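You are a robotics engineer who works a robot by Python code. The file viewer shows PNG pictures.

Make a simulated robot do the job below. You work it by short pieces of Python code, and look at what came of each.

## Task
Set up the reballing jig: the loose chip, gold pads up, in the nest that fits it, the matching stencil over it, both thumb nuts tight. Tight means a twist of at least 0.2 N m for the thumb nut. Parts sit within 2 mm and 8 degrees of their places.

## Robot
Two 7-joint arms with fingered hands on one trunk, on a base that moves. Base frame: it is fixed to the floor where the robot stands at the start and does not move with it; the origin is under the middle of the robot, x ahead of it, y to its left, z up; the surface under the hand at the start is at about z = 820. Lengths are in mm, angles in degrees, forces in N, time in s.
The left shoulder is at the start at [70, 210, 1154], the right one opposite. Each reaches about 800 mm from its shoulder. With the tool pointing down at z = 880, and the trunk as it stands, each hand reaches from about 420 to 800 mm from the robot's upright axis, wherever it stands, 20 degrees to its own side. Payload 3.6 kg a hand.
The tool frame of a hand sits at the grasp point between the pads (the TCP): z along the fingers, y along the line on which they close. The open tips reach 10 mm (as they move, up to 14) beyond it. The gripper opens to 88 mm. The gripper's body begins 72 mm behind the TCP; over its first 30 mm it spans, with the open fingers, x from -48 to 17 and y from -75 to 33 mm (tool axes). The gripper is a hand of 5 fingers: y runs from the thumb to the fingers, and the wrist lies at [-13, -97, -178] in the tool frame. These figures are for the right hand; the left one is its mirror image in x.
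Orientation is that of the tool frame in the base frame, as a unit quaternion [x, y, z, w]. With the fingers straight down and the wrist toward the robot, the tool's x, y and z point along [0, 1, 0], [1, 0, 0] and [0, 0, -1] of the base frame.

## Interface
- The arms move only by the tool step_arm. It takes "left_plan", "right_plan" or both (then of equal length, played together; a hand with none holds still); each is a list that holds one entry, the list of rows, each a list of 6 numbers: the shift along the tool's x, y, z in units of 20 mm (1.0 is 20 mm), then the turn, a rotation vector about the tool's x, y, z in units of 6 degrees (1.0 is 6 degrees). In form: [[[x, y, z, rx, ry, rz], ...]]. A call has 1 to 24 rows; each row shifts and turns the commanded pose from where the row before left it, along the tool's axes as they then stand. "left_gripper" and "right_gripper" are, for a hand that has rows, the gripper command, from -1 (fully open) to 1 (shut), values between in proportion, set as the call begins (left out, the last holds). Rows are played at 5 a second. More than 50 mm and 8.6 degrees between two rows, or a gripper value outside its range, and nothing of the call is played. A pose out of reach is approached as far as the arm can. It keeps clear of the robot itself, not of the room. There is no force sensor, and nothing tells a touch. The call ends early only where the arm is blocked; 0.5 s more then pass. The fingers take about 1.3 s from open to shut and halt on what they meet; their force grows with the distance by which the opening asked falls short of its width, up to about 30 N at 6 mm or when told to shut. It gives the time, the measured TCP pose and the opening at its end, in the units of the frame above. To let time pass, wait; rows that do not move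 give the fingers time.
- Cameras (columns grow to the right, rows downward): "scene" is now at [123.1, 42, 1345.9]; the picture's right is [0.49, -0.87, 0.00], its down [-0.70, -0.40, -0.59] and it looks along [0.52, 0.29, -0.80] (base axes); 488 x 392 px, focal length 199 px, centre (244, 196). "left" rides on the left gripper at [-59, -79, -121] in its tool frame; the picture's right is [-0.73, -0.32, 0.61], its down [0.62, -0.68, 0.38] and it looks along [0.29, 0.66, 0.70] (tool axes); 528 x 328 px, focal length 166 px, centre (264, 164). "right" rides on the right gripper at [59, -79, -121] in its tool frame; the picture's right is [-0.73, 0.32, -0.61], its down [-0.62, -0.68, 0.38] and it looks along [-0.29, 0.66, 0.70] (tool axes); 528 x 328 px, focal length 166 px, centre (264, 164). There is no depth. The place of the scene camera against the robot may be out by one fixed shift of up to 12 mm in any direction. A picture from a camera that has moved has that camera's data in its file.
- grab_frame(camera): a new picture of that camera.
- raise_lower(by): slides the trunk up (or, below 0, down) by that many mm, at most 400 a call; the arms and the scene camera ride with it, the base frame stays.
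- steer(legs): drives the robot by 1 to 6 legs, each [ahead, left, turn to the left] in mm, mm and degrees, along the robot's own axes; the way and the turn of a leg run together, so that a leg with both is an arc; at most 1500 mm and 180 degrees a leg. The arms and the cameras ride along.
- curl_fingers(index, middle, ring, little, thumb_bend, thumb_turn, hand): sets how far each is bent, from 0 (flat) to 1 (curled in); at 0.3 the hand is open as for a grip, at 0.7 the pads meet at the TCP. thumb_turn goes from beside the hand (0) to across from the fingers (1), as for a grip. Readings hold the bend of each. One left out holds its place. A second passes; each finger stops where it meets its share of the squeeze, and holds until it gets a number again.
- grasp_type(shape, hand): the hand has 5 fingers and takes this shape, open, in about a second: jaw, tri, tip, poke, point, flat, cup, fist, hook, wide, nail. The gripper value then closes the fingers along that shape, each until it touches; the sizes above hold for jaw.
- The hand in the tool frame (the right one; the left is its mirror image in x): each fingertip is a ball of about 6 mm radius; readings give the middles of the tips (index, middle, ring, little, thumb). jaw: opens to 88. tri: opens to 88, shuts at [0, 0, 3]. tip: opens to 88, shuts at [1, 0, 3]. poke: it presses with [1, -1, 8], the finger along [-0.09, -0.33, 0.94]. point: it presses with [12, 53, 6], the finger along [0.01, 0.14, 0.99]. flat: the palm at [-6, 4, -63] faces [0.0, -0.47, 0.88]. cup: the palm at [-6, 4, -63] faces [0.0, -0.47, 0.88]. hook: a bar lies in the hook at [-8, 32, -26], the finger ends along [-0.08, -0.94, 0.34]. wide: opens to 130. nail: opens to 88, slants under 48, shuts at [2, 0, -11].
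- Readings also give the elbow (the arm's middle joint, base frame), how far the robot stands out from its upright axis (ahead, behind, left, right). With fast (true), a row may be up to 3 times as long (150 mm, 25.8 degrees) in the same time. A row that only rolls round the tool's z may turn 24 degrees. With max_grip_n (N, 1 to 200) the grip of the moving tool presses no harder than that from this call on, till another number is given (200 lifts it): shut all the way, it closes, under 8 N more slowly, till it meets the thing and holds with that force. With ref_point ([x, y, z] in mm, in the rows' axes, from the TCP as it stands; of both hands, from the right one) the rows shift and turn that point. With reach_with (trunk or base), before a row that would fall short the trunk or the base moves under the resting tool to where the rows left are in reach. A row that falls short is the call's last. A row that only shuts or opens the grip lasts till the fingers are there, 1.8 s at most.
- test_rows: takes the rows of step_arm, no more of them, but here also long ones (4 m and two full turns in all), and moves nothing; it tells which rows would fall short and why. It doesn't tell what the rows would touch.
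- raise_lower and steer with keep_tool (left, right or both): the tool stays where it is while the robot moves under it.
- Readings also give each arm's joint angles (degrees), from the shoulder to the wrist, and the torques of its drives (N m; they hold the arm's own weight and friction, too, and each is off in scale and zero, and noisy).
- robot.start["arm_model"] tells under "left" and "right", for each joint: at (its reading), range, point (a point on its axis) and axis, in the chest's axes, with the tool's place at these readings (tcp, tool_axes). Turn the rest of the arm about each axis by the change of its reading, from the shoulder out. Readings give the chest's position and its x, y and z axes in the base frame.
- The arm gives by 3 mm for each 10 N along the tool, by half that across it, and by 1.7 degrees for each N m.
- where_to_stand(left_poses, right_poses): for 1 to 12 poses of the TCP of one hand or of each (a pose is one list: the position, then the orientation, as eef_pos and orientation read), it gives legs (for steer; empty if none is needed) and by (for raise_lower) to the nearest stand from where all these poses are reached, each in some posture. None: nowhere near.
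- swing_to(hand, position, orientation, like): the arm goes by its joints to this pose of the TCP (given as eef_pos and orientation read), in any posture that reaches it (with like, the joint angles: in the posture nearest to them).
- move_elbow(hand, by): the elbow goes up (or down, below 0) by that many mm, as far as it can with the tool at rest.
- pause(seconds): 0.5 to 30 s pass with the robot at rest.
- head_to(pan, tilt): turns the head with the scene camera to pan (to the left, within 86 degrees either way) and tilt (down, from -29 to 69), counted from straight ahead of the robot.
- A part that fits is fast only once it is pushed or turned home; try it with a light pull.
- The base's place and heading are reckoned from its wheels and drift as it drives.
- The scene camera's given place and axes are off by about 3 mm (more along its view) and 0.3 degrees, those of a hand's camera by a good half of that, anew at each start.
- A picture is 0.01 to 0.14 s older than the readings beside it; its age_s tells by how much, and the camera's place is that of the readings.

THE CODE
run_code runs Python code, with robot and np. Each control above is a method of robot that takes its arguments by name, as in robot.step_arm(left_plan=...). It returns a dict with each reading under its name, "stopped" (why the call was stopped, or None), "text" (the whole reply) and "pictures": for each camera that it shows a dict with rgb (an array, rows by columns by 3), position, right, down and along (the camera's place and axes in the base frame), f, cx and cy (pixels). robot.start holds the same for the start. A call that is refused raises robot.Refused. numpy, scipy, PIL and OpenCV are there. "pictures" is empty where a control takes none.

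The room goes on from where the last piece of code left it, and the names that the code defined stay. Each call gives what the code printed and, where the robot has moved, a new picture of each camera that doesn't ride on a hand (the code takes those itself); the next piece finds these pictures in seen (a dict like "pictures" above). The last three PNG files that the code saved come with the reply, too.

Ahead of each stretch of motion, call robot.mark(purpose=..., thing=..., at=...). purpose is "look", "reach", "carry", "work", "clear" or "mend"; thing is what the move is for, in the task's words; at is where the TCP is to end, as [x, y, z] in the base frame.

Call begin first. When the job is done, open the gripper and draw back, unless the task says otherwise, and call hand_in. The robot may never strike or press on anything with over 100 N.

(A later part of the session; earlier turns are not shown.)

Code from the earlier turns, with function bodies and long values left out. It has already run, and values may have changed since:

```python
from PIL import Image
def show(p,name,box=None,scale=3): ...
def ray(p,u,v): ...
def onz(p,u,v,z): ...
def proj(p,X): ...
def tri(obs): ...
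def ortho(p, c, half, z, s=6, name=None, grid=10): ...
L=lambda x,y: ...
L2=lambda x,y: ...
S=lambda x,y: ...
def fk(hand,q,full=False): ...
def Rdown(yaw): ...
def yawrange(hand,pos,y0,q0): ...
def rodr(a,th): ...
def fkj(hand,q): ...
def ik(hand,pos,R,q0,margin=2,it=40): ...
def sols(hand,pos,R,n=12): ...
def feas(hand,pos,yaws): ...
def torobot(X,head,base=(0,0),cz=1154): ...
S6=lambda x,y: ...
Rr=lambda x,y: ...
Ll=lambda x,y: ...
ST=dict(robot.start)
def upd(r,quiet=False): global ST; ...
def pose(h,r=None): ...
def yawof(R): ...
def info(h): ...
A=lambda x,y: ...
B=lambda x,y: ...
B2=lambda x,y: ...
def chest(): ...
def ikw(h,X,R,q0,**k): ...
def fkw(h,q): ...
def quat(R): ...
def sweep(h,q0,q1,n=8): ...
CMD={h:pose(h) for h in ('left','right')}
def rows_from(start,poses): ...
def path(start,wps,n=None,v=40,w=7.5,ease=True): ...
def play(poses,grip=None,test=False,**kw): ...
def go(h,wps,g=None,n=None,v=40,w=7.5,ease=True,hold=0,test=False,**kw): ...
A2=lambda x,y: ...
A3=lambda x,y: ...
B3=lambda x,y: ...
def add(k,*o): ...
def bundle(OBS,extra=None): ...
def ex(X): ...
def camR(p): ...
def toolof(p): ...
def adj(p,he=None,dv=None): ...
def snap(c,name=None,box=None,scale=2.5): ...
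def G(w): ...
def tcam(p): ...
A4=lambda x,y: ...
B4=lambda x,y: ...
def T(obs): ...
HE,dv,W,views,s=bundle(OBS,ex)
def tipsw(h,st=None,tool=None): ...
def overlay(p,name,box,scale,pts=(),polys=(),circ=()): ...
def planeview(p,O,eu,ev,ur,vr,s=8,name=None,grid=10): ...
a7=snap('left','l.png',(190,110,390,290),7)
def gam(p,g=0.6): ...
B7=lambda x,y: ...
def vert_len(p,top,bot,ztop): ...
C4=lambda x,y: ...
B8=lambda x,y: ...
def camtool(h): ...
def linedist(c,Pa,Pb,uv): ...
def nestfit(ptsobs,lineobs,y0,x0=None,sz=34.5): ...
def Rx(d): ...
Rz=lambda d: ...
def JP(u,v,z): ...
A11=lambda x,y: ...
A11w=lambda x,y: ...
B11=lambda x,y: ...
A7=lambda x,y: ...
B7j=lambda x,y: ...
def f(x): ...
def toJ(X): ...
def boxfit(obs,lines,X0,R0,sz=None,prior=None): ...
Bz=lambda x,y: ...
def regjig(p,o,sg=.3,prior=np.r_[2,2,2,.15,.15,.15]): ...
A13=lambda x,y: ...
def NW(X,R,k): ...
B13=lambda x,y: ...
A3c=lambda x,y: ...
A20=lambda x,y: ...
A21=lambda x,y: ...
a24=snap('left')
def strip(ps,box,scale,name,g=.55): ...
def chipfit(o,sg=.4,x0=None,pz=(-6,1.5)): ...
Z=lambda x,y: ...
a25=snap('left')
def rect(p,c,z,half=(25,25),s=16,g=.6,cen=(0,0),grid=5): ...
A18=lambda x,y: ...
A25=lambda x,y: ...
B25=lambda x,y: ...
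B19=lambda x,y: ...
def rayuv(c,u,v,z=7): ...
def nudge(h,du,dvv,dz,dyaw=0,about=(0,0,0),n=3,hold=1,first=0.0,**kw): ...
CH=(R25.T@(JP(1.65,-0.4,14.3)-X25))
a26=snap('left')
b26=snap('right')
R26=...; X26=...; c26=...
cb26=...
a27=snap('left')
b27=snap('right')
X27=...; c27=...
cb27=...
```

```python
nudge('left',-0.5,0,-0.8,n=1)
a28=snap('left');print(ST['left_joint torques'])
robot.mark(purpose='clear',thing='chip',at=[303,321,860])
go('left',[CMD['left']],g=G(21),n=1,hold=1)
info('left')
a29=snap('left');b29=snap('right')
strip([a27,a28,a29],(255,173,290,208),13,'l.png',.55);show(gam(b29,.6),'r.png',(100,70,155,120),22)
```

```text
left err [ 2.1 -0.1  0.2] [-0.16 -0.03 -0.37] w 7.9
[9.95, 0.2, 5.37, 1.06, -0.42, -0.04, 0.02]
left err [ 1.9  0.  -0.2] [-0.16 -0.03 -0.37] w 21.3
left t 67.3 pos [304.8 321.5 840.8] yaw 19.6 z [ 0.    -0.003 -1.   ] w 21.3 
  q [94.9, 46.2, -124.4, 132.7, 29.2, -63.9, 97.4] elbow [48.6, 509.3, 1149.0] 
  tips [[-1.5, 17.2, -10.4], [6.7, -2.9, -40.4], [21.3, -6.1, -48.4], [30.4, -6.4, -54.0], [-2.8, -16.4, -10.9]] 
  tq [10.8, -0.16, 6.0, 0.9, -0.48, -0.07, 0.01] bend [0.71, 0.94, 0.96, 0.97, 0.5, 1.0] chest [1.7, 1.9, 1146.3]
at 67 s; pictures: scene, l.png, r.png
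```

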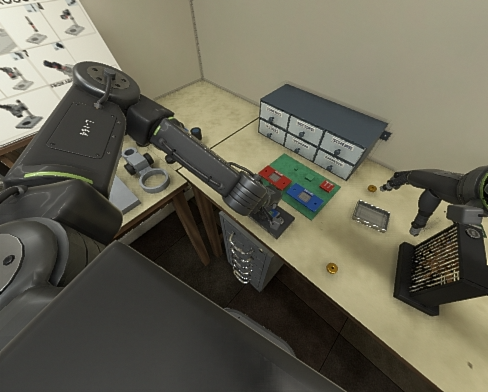

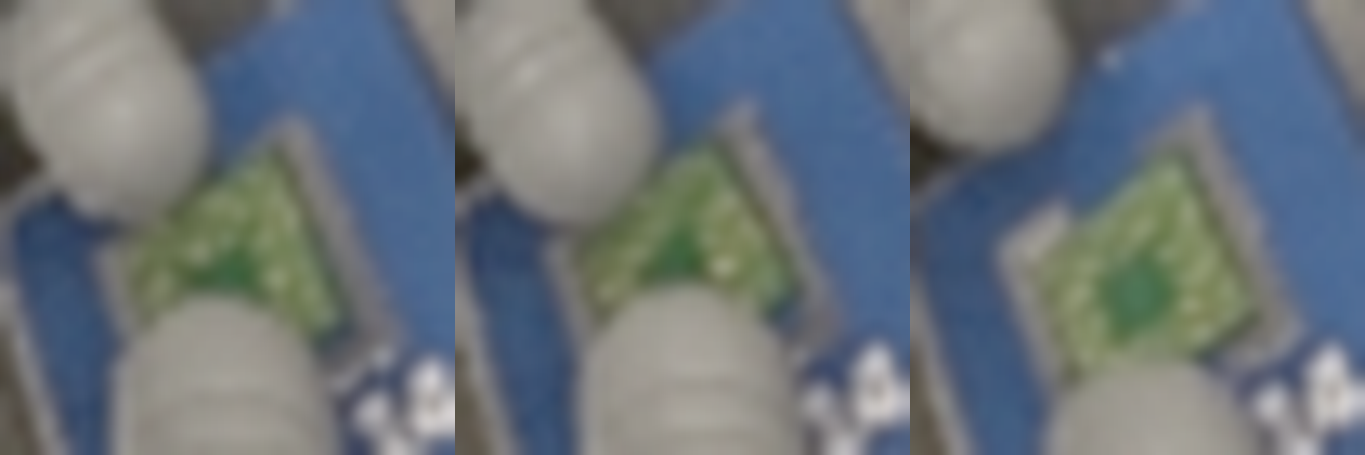

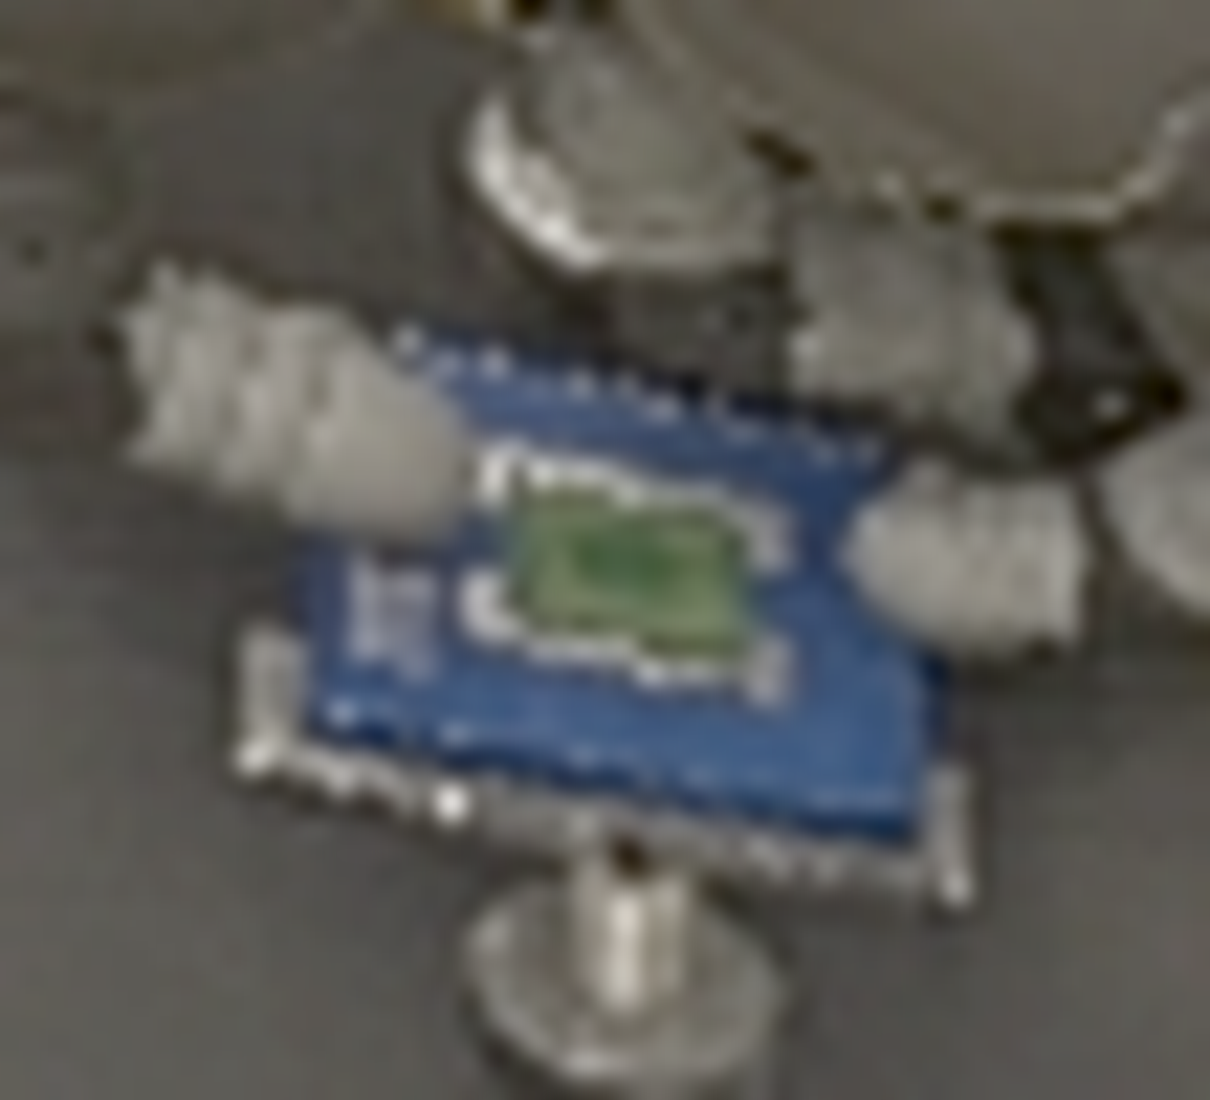

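```python
p,R=CMD['left']
go('left',[(p+[0,0,12],R),(p+[-4,-1,32],Rdown(17))],n=5)
a30=snap('left');b30=snap('right')
show(gam(a30,.6),'l.png',(255,160,335,240),15);show(gam(b30,.6),'r.png',(100,70,155,120),22)
```

```text
left err [-0.3 -0.6 -2. ] [-0.23 -0.12  0.09] w 21.1
at 69 s; pictures: scene, l.png, r.png
```

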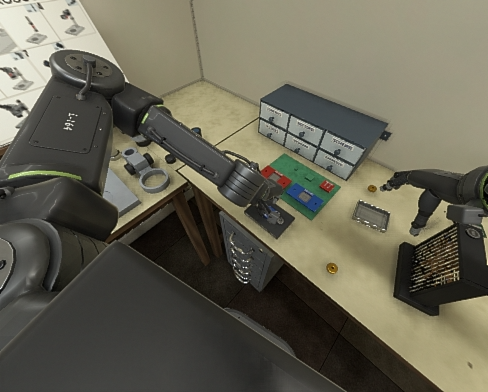

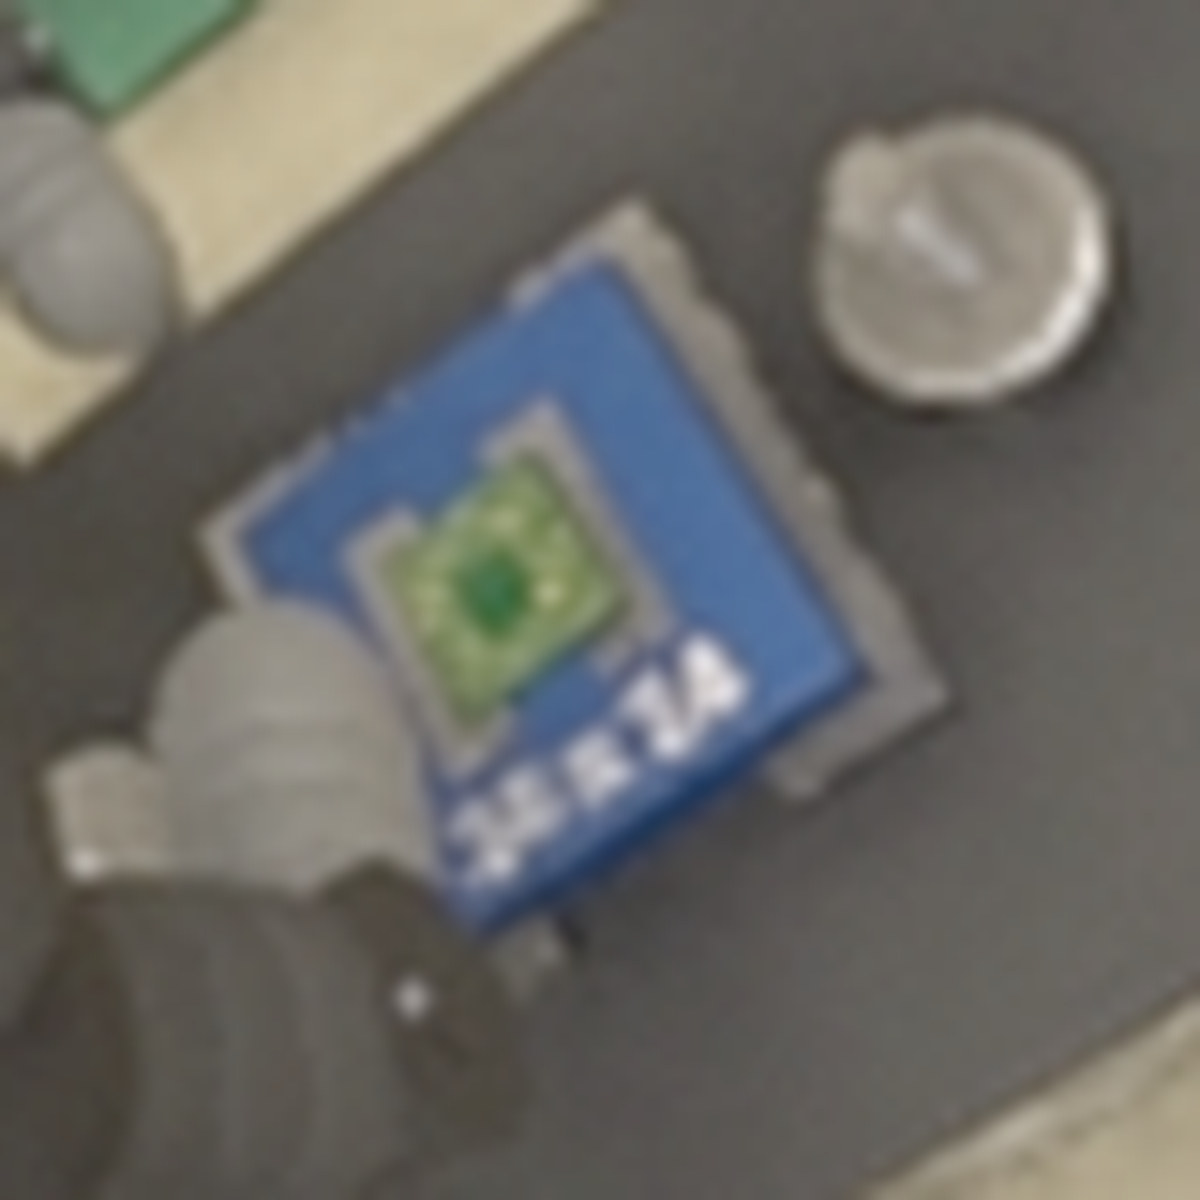

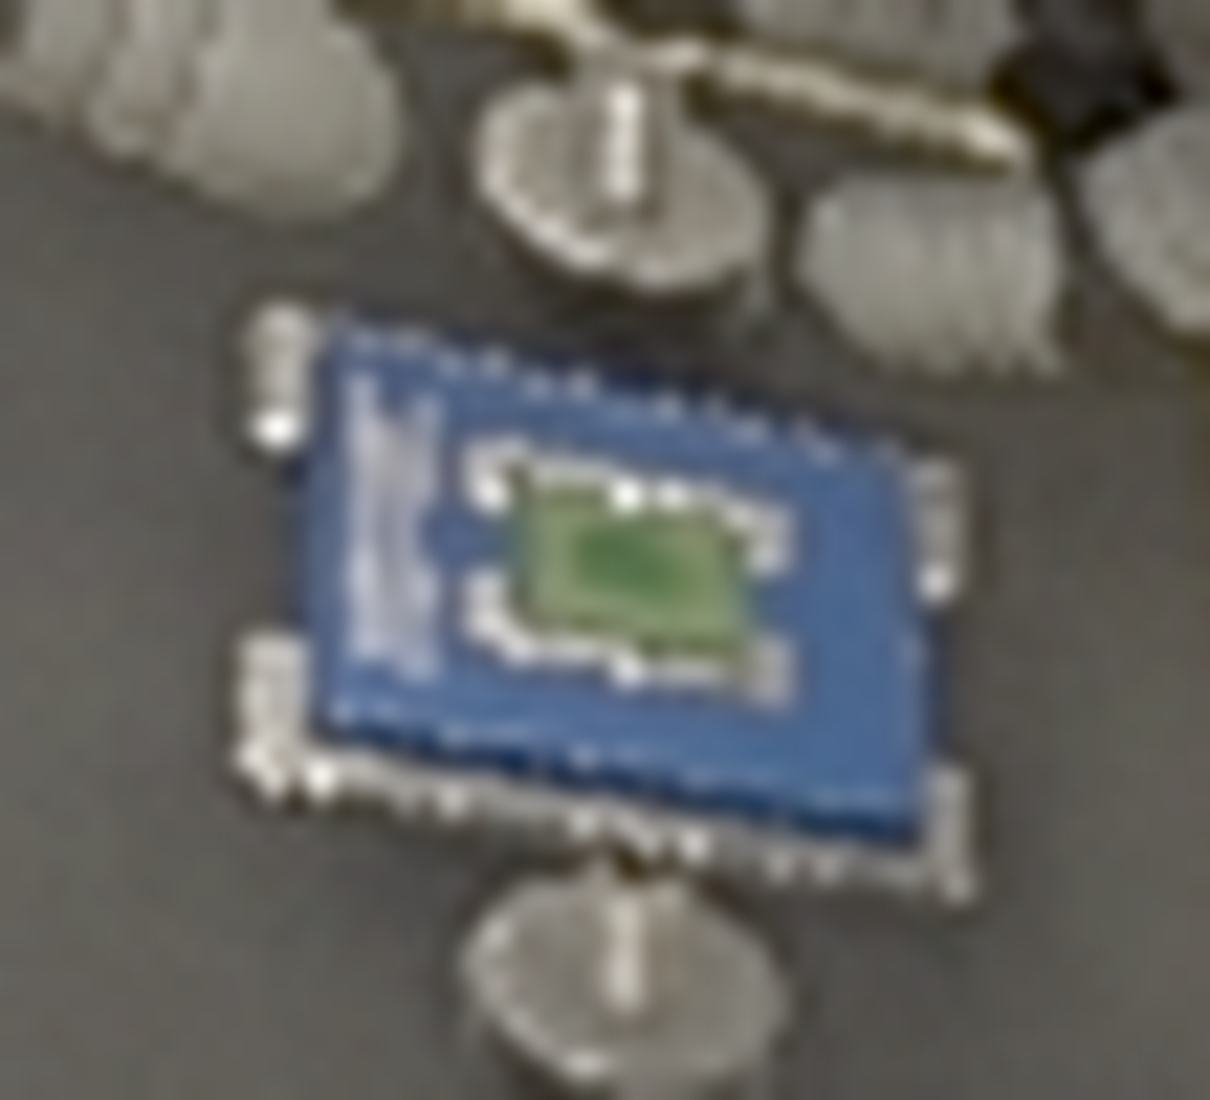

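```python
A30=lambda x,y:(255+x/15,160+y/15)
c30,X30,R30=regjig(a30,{'o fr':A30(636,193),'o nr':A30(953,695),'o fl':A30(190,530),'e nr':A30(778,778),'st r':A30(872,182),'co r':A30(962,256)})
cb30,_,_=regjig(b30,{'c nr':B25(268,755),'c fr':B25(950,878),'e nr':B25(273,628),'e fr':B25(944,768),'co r':B25(624,977),'co l':B25(622,182),'c nl':B25(283,335),'e fl':B25(935,595)},prior=np.r_[1.5,1.5,.5,.1,.1,.1])
Image.fromarray(np.concatenate([rect(a30,c30,7.8,(22,22),15),rect(b30,cb30,7.8,(22,22),15)],1)).save('o1.png')
print(toJ(tri([(c30,*A30(493,591)),(cb30,*B25(632,566))])[0]))
SC=(W['bh r']+W['bh l'])/2;print(SC,np.mean([W[k] for k in('bs fl','bs fr','bs nl','bs nr')],0))
robot.mark(purpose='reach',thing='stencil',at=[432,316,837])
go('left',[((330,318,892),Rdown(16.5)),((400,316,892),Rdown(15.5))],n=5)
upd(robot.grasp_type(shape='tri',hand='left'))
go('left',[((428,316,878),Rdown(15.5)),((432.4,316.2,858),Rdown(15.5))],g=G(65),n=5,hold=1,max_grip_n=12)
info('left')
a31=snap('left');b31=snap('right')
show(gam(a31,.7),'l.png',(190,100,400,300),6);show(gam(b31,.7),'r.png',(165,80,245,165),14)
```

```text
dv [ 1.02  0.26 -1.06 -0.07  0.03  0.  ] res [ 0.1  0.1  0.1  0.1  0.8 -0.1 -0.3  0.3 -0.1 -0.3 -0.3 -0.1]
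dv [-0.65  1.03  0.01  0.03  0.01  0.02] res [ 0.2  0.1 -0.3 -0.1  0.1  0.2 -0.2 -0.2  0.1  0.2  0.   0.2  0.  -0.2
 -0.1 -0.3]
[0.43217703 0.87820746 8.26693198]
[432.26578327 316.49119182 836.90162458] [432.12482503 316.76427412 837.04298561]
left err [ 0.4 -0.8 -0.2] [-0.2   0.3  -0.23] w 21.1
left err [ 0.7 -1.6  0.1] [-0.18  0.14 -0.23] w 64.7
left t 72.8 pos [433.1 314.6 858.1] yaw 15.3 z [-0.002 -0.003 -1.   ] w 64.7 
  q [95.6, 29.2, -118.3, 106.2, 45.9, -52.4, 84.0] elbow [133.3, 468.6, 1165.9] 
  tips [[-7.4, 38.7, 3.4], [6.7, 39.2, 3.0], [20.6, -6.4, -46.9], [30.1, -6.8, -51.7], [0.2, -39.1, 2.0]] 
  tq [13.64, -0.29, 7.44, -0.02, -0.52, -0.01, 0.04] bend [0.4, 0.4, 0.95, 0.96, 0.42, 0.99] chest [3.8, 0.6, 1153.0]
at 73 s; pictures: scene, o1.png, l.png, r.png
```

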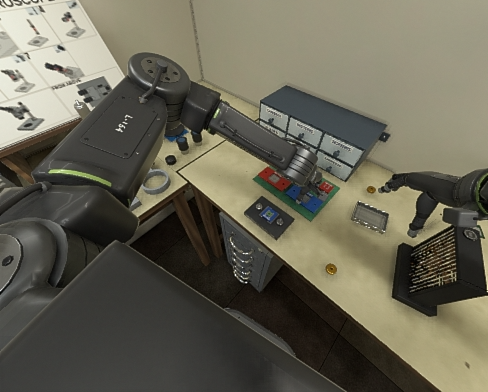

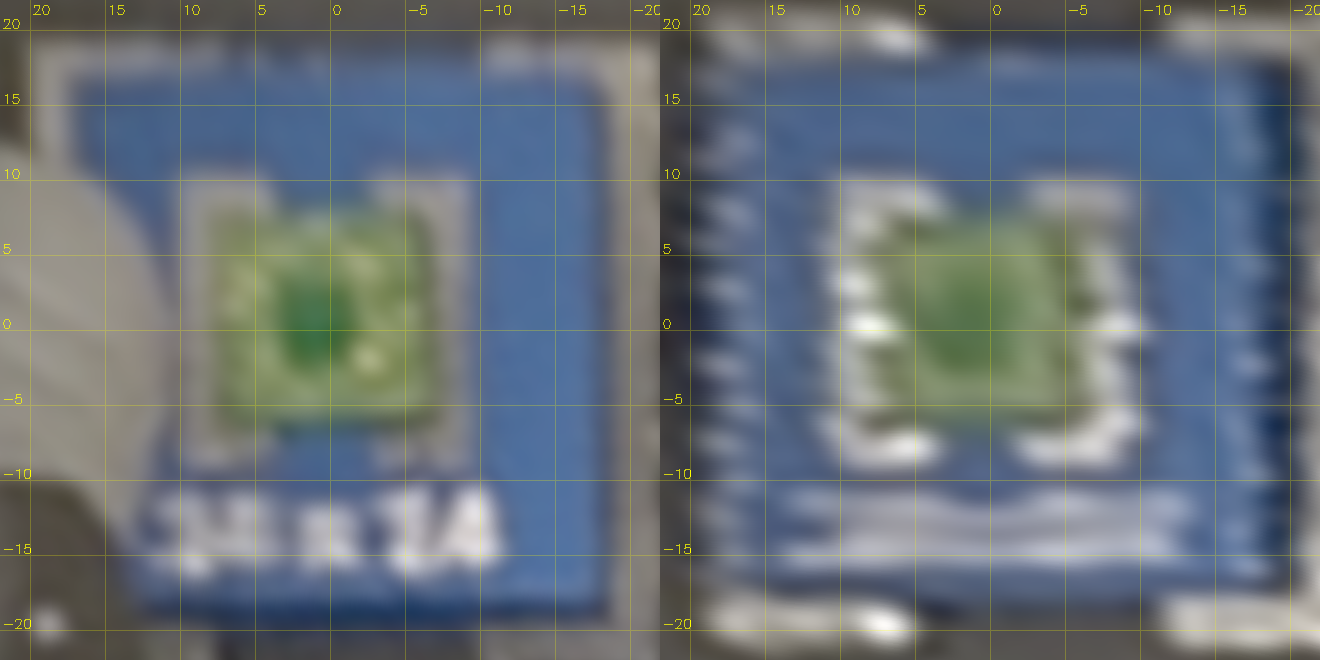

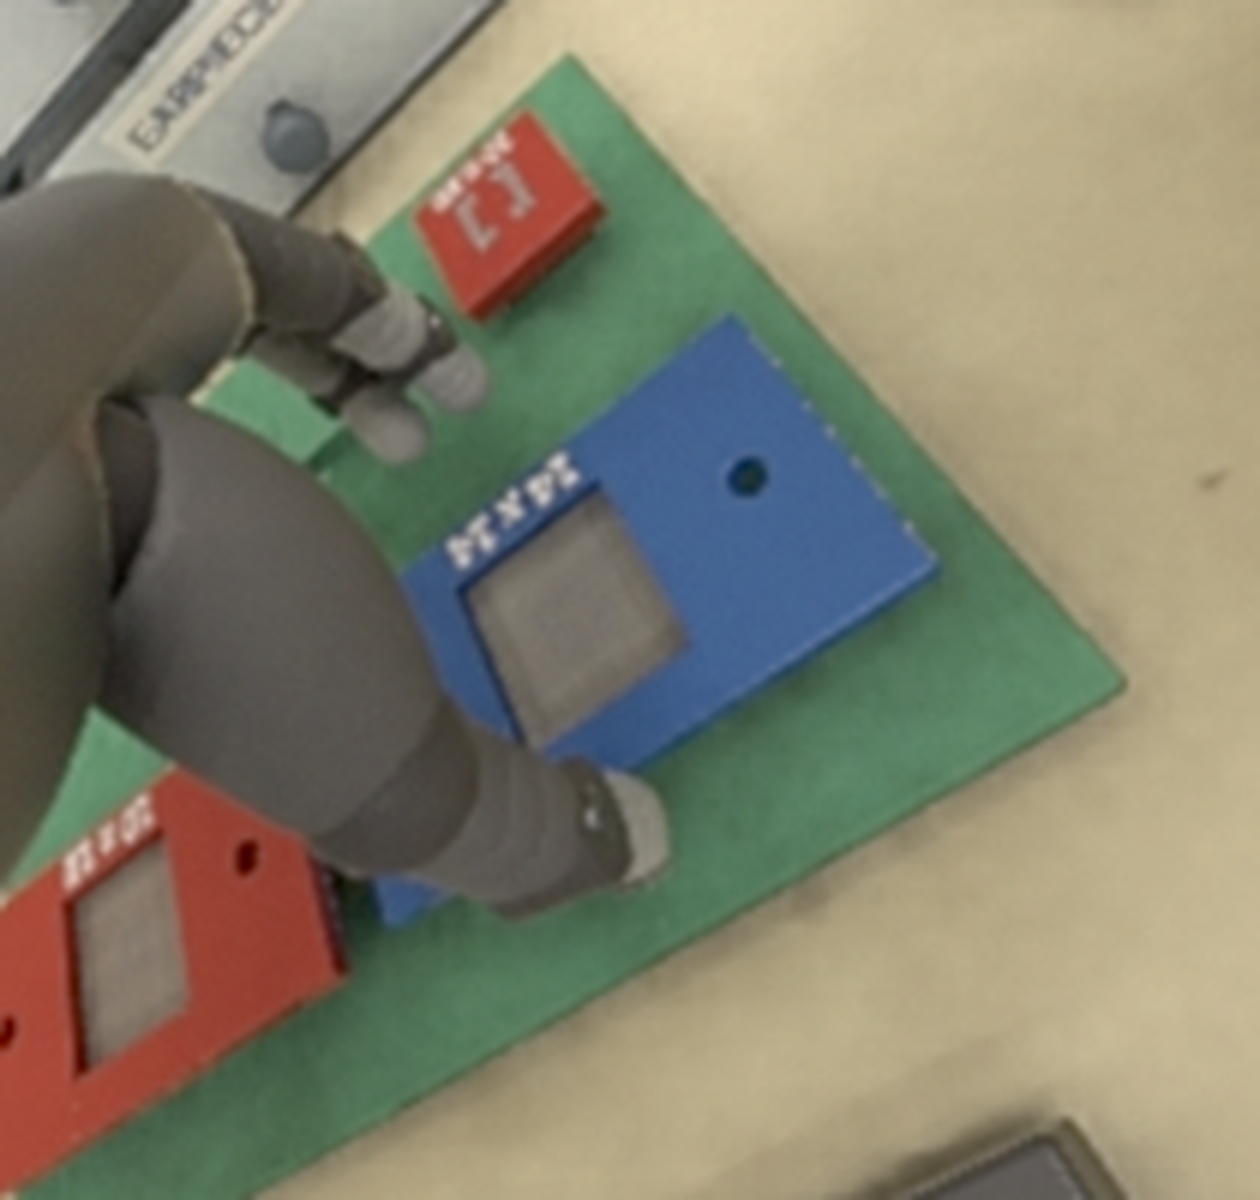

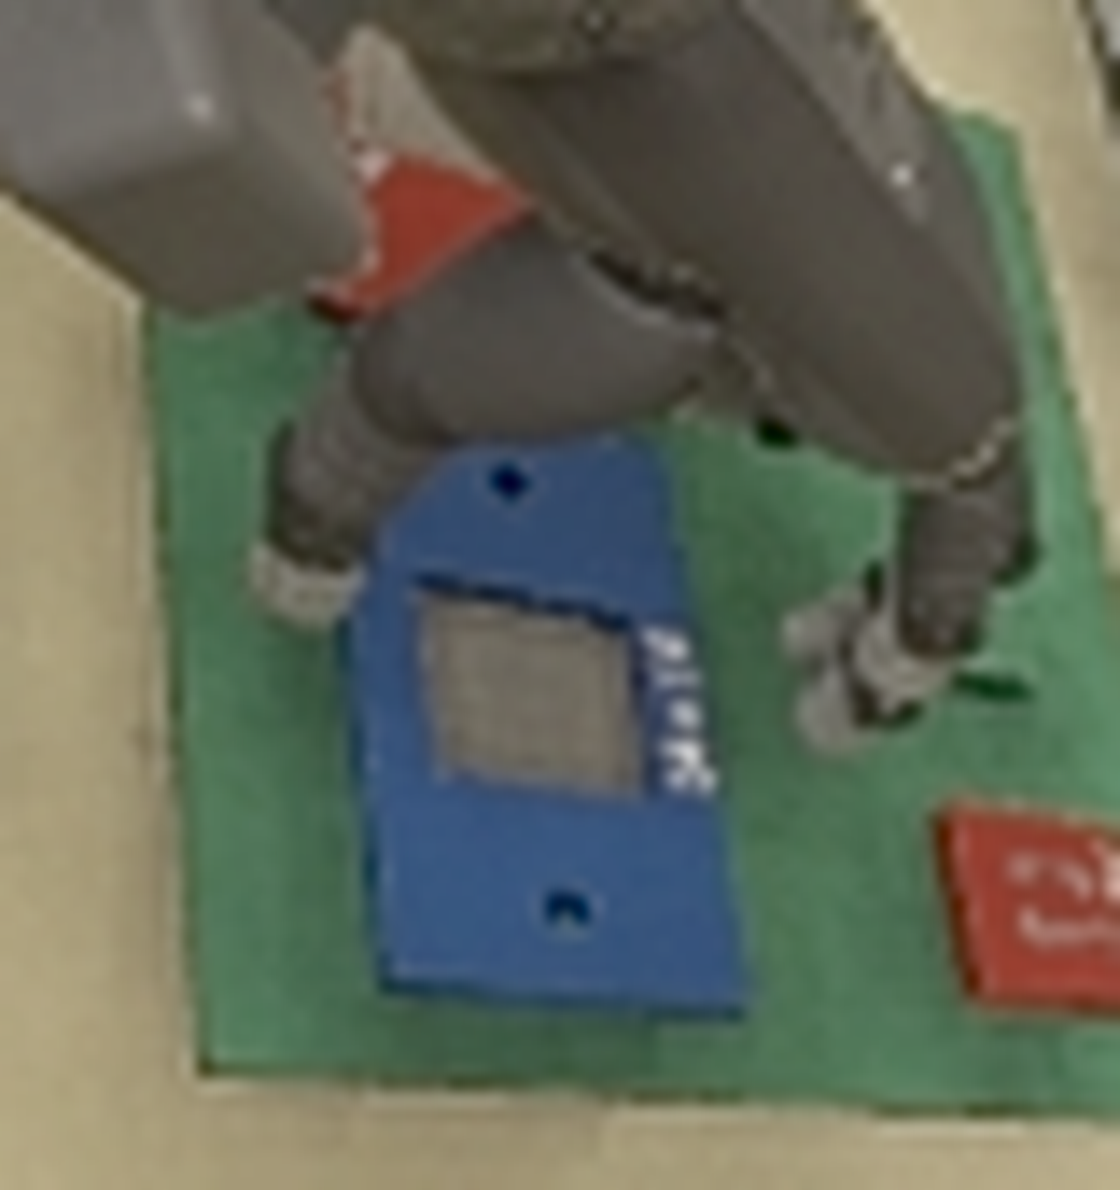

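```python
A31=lambda x,y:(190+x/6,100+y/6);B31=lambda x,y:(165+x/14,80+y/14)
c31,X31,R31=regjig(a31,{'bs fr':A31(730,312),'bs nr':A31(938,560),'bh r':A31(747,476),'rh r':A31(245,858),'bs nl':A31(388,922),'mat nr':A31(1128,682),'mat fr':A31(570,52)},prior=np.r_[2,2,1.5,.15,.15,.15])
cb31,_,_=regjig(b31,{'bs fr':B31(752,1002),'bs nr':B31(387,978),'bh r':B31(567,908),'bh l':B31(508,480),'mat nr':B31(200,1075)},prior=np.r_[1.5,1.5,.5,.1,.1,.1])
print(X31,X31-CMD['left'][0],'stencil in tool',(R31.T@(SC-X31)).round(2))
for nm,o in {'index':[(c31,*A31(456,380)),(cb31,*B31(835,712))],'middle':[(c31,*A31(396,430)),(cb31,*B31(818,628))],'thumb':[(c31,*A31(615,825)),(cb31,*B31(308,580))]}.items():
    X,e=tri(o);print(nm,(R31.T@(X-X31)).round(2),e)
show(gam(a31,.6),'l.png',(300,145,355,210),20)
show(gam(a7,.6),'l2.png',(225,100,290,155),18)
```

```text
dv [ 0.43 -0.47  0.5  -0.07 -0.02 -0.14] res [-0.1 -0.1 -0.8  0.8  0.4 -0.2  0.2 -0.2 -0.1  0.2  0.2 -0.2  0.2 -0.1]
dv [-0.87  1.05  0.01  0.02  0.02 -0.03] res [-0.1  0.2 -0.2 -0.3 -0.   0.3  0.2 -0.   0.1 -0.2]
[434.49378066 315.63192119 858.13903805] [ 2.09378066 -0.56807881  0.13903805] stencil in tool [ 1.41 -1.88 21.24]
index [-6.75 37.01  2.82] [array([-0.23, -0.08]), array([-0.06,  0.08])]
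middle [ 6.99 35.38  0.79] [array([-0.25, -0.07]), array([-0.06,  0.09])]
thumb [  0.95 -39.51   4.56] [array([-0.2 , -0.38]), array([-0.15, -0.02])]
at 73 s; pictures: l.png, l2.png
```

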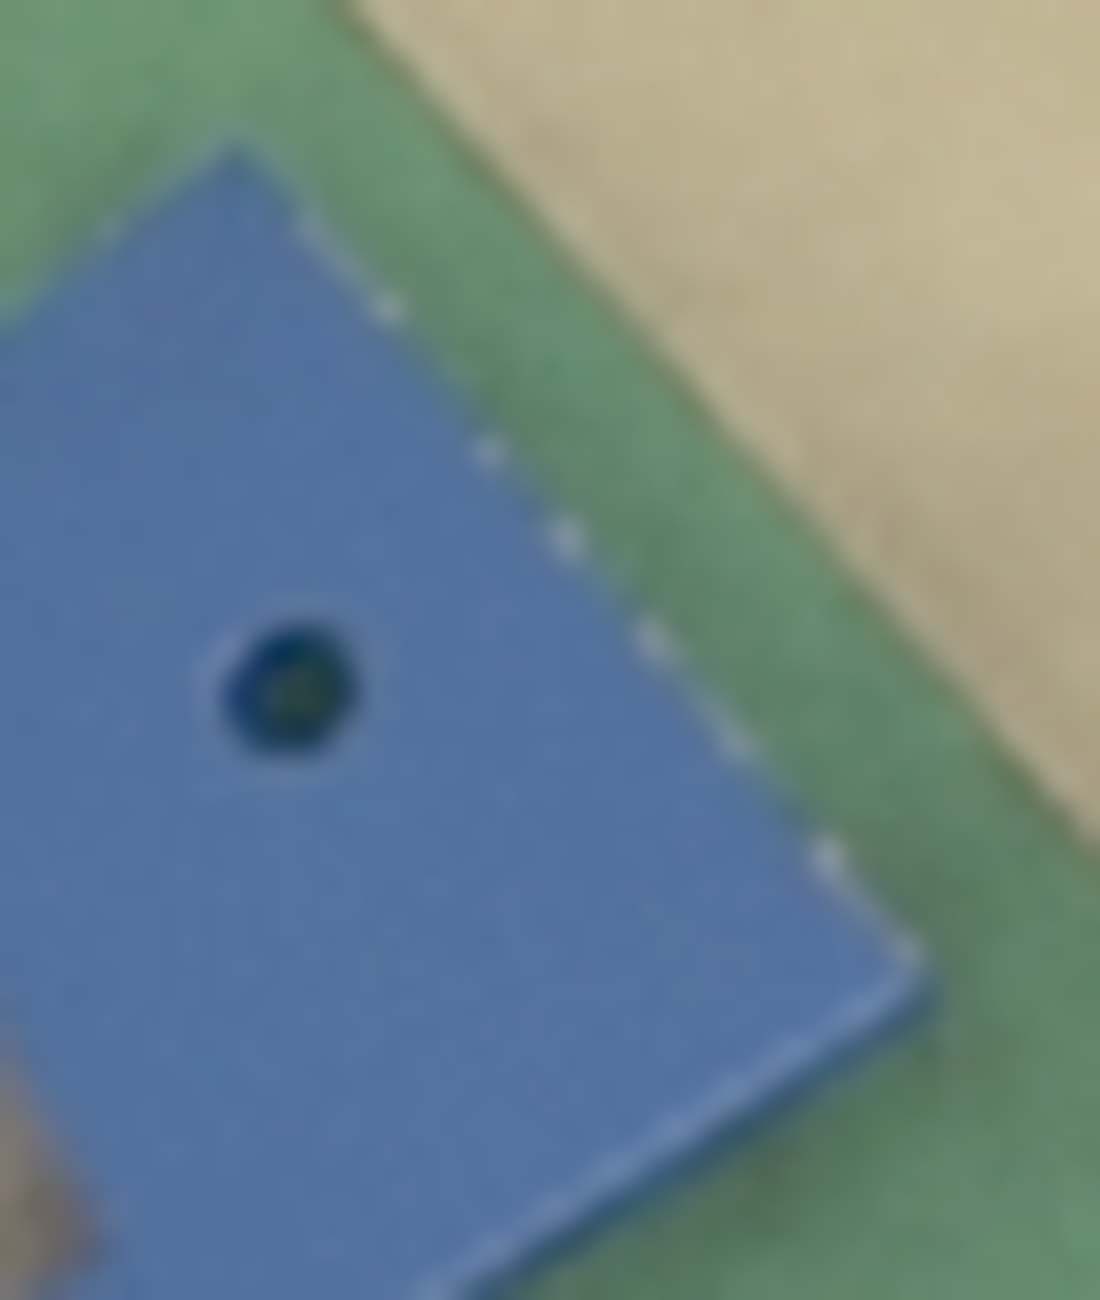

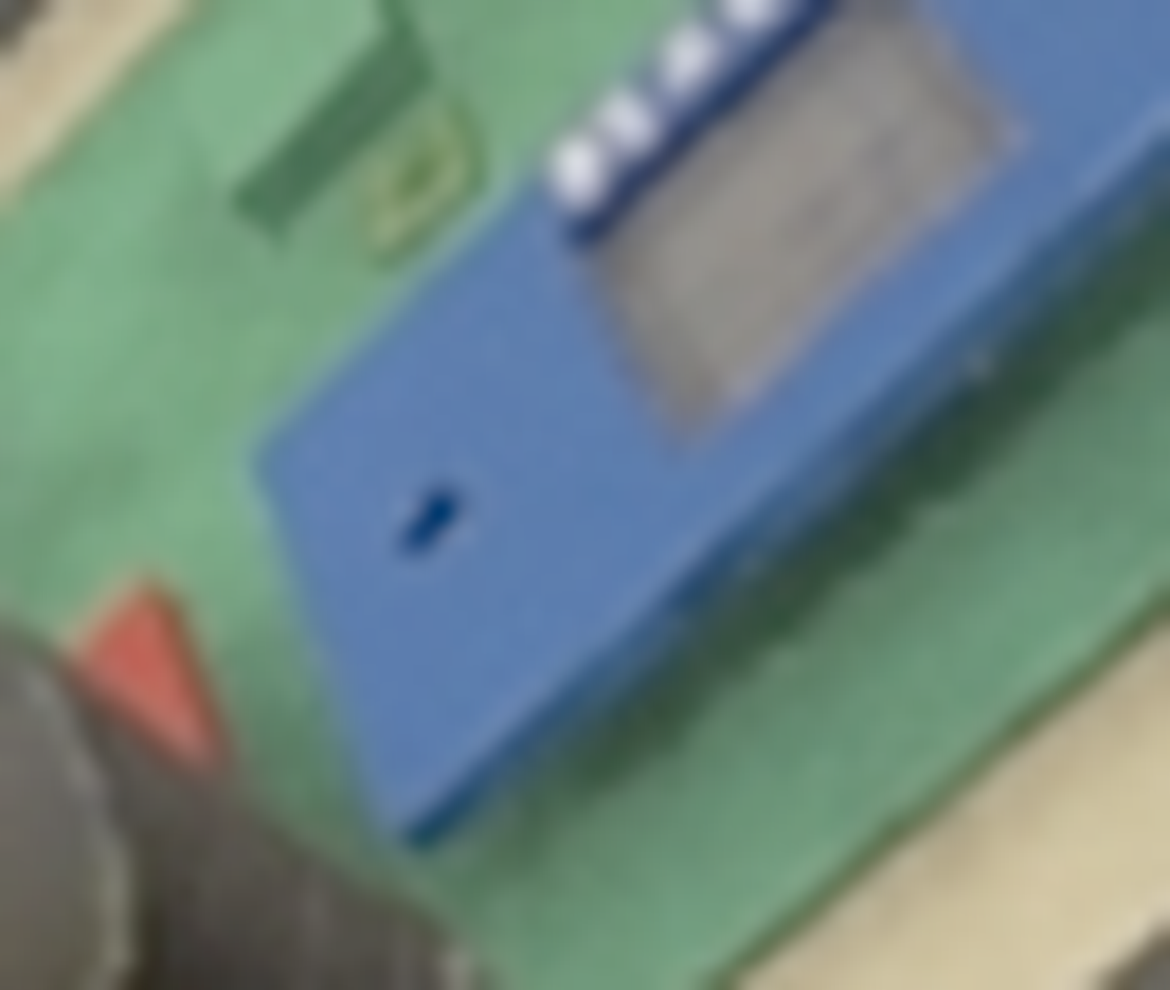

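```python
p,R=CMD['left']
q=p+1.2*R[:,0]-1.2*R[:,1]
go('left',[(q+[0,0,-6],R),(q+[0,0,-19.6],R)],n=5,hold=1)
info('left')
a32=snap('left');b32=snap('right')
show(gam(a32,.7),'l.png',(190,100,400,300),6);show(gam(b32,.7),'r.png',(165,80,245,165),14)
```

```text
left err [ 1.3 -1.3  0.6] [-0.09  0.07 -0.13] w 64.7
left t 74.3 pos [432.2 315.7 839. ] yaw 15.4 z [-0.001 -0.002 -1.   ] w 64.7 
  q [92.9, 29.2, -118.5, 105.0, 42.9, -51.8, 85.0] elbow [133.4, 468.3, 1153.4] 
  tips [[-7.4, 38.7, 3.4], [6.7, 39.2, 3.0], [20.6, -6.4, -46.9], [30.1, -6.8, -51.7], [0.2, -39.1, 2.0]] 
  tq [13.68, -0.42, 7.54, -0.13, -0.52, -0.04, 0.05] bend [0.4, 0.4, 0.95, 0.96, 0.42, 0.99] chest [3.7, 0.6, 1153.0]
at 74 s; pictures: scene, l.png, r.png
```

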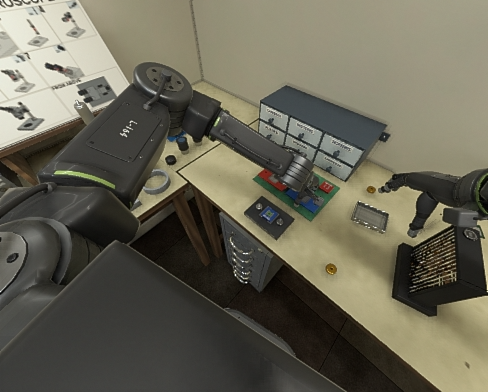

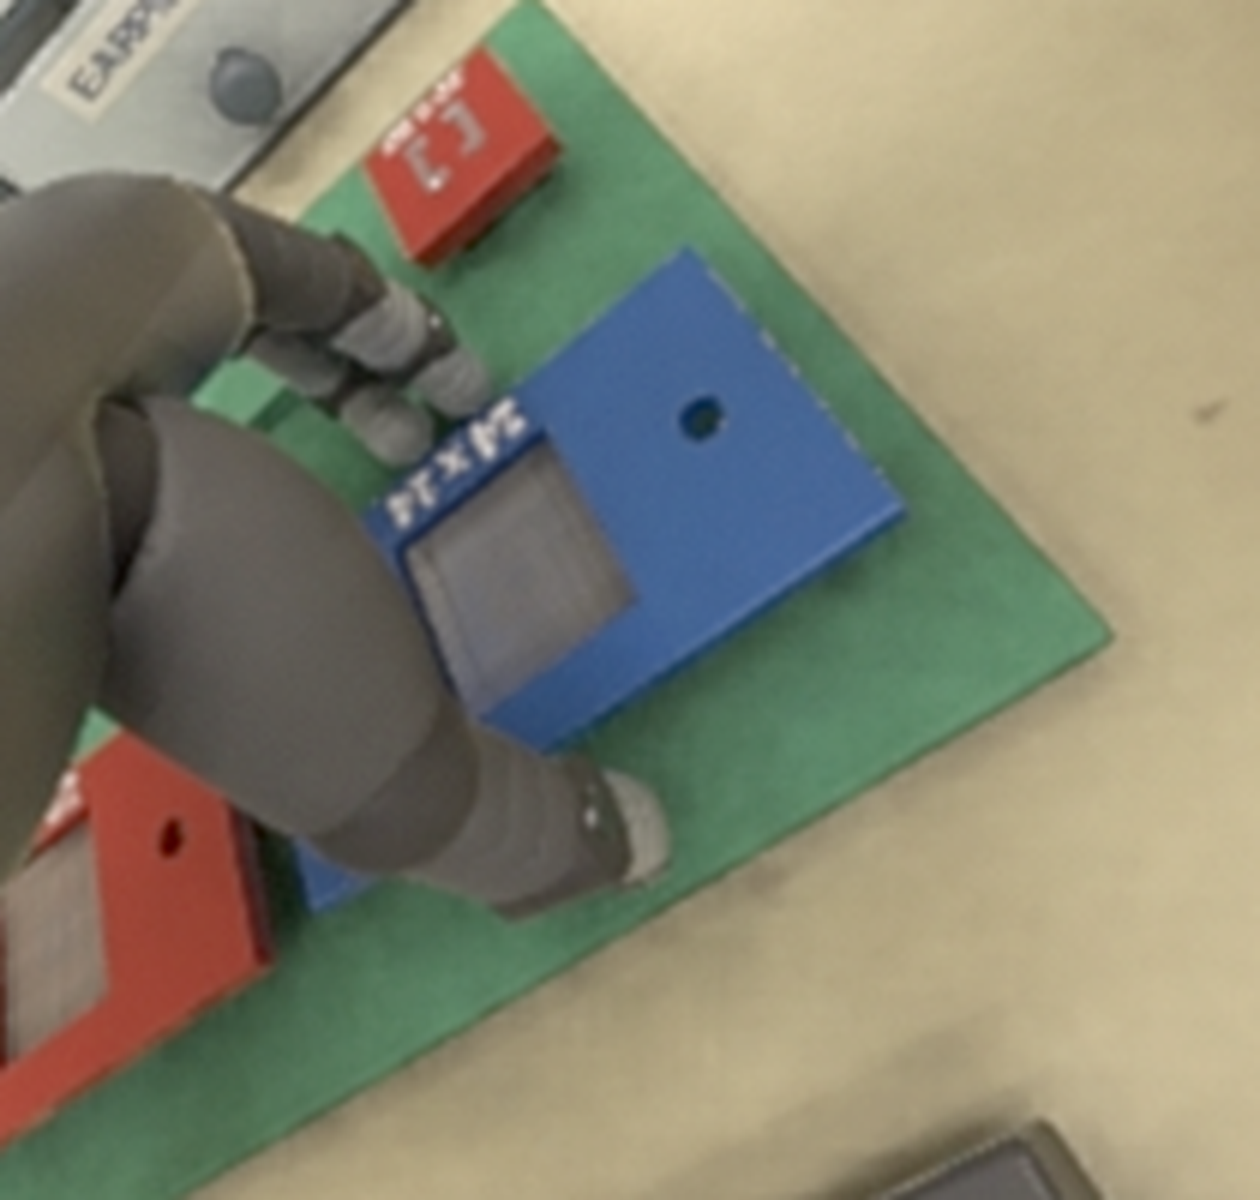

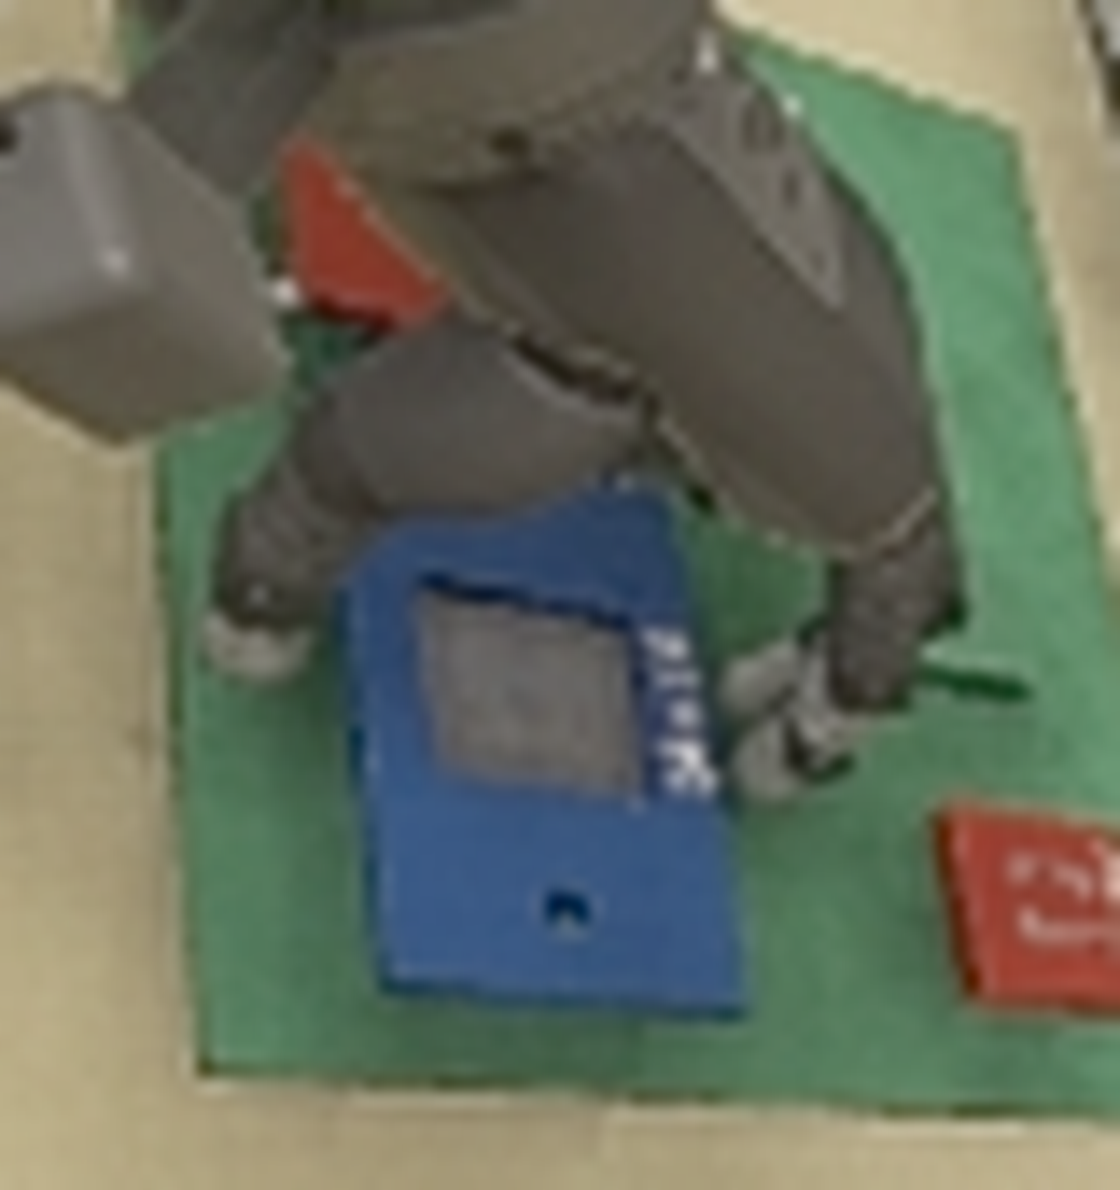

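```python
c32,X32,R32=regjig(a32,{'bs fr':A31(690,243),'bs nr':A31(905,503),'bh r':A31(702,418),'rh r':A31(171,837),'bs nl':A31(311,910),'mat nr':A31(1114,634)},prior=np.r_[2,2,1.5,.15,.15,.15])
cb32,_,_=regjig(b32,{'bs fr':B31(750,1002),'bs nr':B31(387,978),'bh r':B31(567,908),'mat nr':B31(199,1075)},prior=np.r_[1.5,1.5,.5,.1,.1,.1])
print(X32,X32-CMD['left'][0],'stencil in tool',(R32.T@(SC-X32)).round(2))
for nm,o in {'index':[(c32,*A31(456,380)),(cb32,*B31(768,762))],'middle':[(c32,*A31(396,430)),(cb32,*B31(752,680))],'thumb':[(c32,*A31(615,825)),(cb32,*B31(260,632))]}.items():
    X,e=tri(o);print(nm,X.round(1),(R32.T@(X-X32)).round(2),e)
```

```text
dv [-1.05  0.07 -1.02 -0.06 -0.03  0.07] res [-0.6  0.1 -0.7  0.6  0.4 -0.2 -0.1  0.2  0.2 -0.4  0.6 -0.2]
dv [-0.86  0.99  0.    0.01  0.02 -0.01] res [-0.   0.2 -0.2 -0.3 -0.   0.3  0.1 -0.2]
[432.79147365 317.46987318 838.86445956] [1.86851624 0.43420269 0.46445956] stencil in tool [-0.8  -0.76  1.96]
index [469.1 319.7 837.1] [-7.49 35.57  1.71] [array([0.09, 0.01]), array([ 0.04, -0.04])]
middle [463.7 332.1 839.5] [ 5.98 33.69 -0.7 ] [array([-0.  , -0.01]), array([0.01, 0.  ])]
thumb [393.4 304.8 840.5] [ -1.81 -41.34  -1.59] [array([-0.31, -0.47]), array([-0.2,  0. ])]
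at 74 s; pictures: none, as the robot has not moved
```

```python
p,R=CMD['left']
go('left',[(p+[0,0,-1.3],R)],n=1,hold=1)
go('left',[CMD['left']],g=1,n=1,max_grip_n=8)
info('left')
a33=snap('left')
robot.mark(purpose='carry',thing='stencil',at=[302,318,850])
p,R=CMD['left']
go('left',[(p+[0,0,7],R)],n=2,ease=False,hold=2)
info('left')
a34=snap('left');b34=snap('right')
strip([a33,a34],(230,125,355,265),5.5,'l.png',.7);show(gam(b34,.7),'r.png',(165,80,245,165),14)
```

```text
left err [ 0.1 -0.7  0.8] [-0.09  0.07 -0.23] w 64.7
left err [-0.1 -0.9  0.3] [-0.09  0.07 -0.23] w 50.1
left t 76.6 pos [430.8 316.1 837.4] yaw 15.3 z [-0.001 -0.002 -1.   ] w 50.1 
  q [92.7, 29.2, -118.6, 104.9, 42.7, -51.7, 85.0] elbow [131.0, 467.4, 1151.0] 
  tips [[-6.9, 32.1, 4.5], [6.7, 32.3, 2.4], [21.0, -5.9, -50.3], [29.4, -7.2, -56.0], [0.4, -30.4, 2.8]] 
  tq [14.13, -0.06, 7.4, -0.06, -0.47, 0.01, 0.02] bend [0.46, 0.47, 0.99, 1.0, 0.48, 1.0] chest [3.7, 0.6, 1153.0]
left err [ 1.6 -0.8 -0.1] [-0.09  0.07 -0.23] w 50.1
left t 77.5 pos [432.5 316.2 844. ] yaw 15.3 z [-0.001 -0.002 -1.   ] w 50.1 
  q [93.4, 29.3, -118.2, 105.3, 43.7, -52.0, 84.5] elbow [131.9, 469.4, 1154.4] 
  tips [[-6.9, 32.1, 4.5], [6.7, 32.3, 2.4], [21.1, -4.8, -54.0], [31.0, -4.7, -59.2], [0.4, -30.4, 2.8]] 
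  tq [14.73, -0.47, 7.79, -0.17, -0.44, 0.05, 0.01] bend [0.46, 0.47, 1.0, 1.0, 0.48, 1.0] chest [3.8, 0.6, 1153.0]
at 78 s; pictures: scene, l.png, r.png
```

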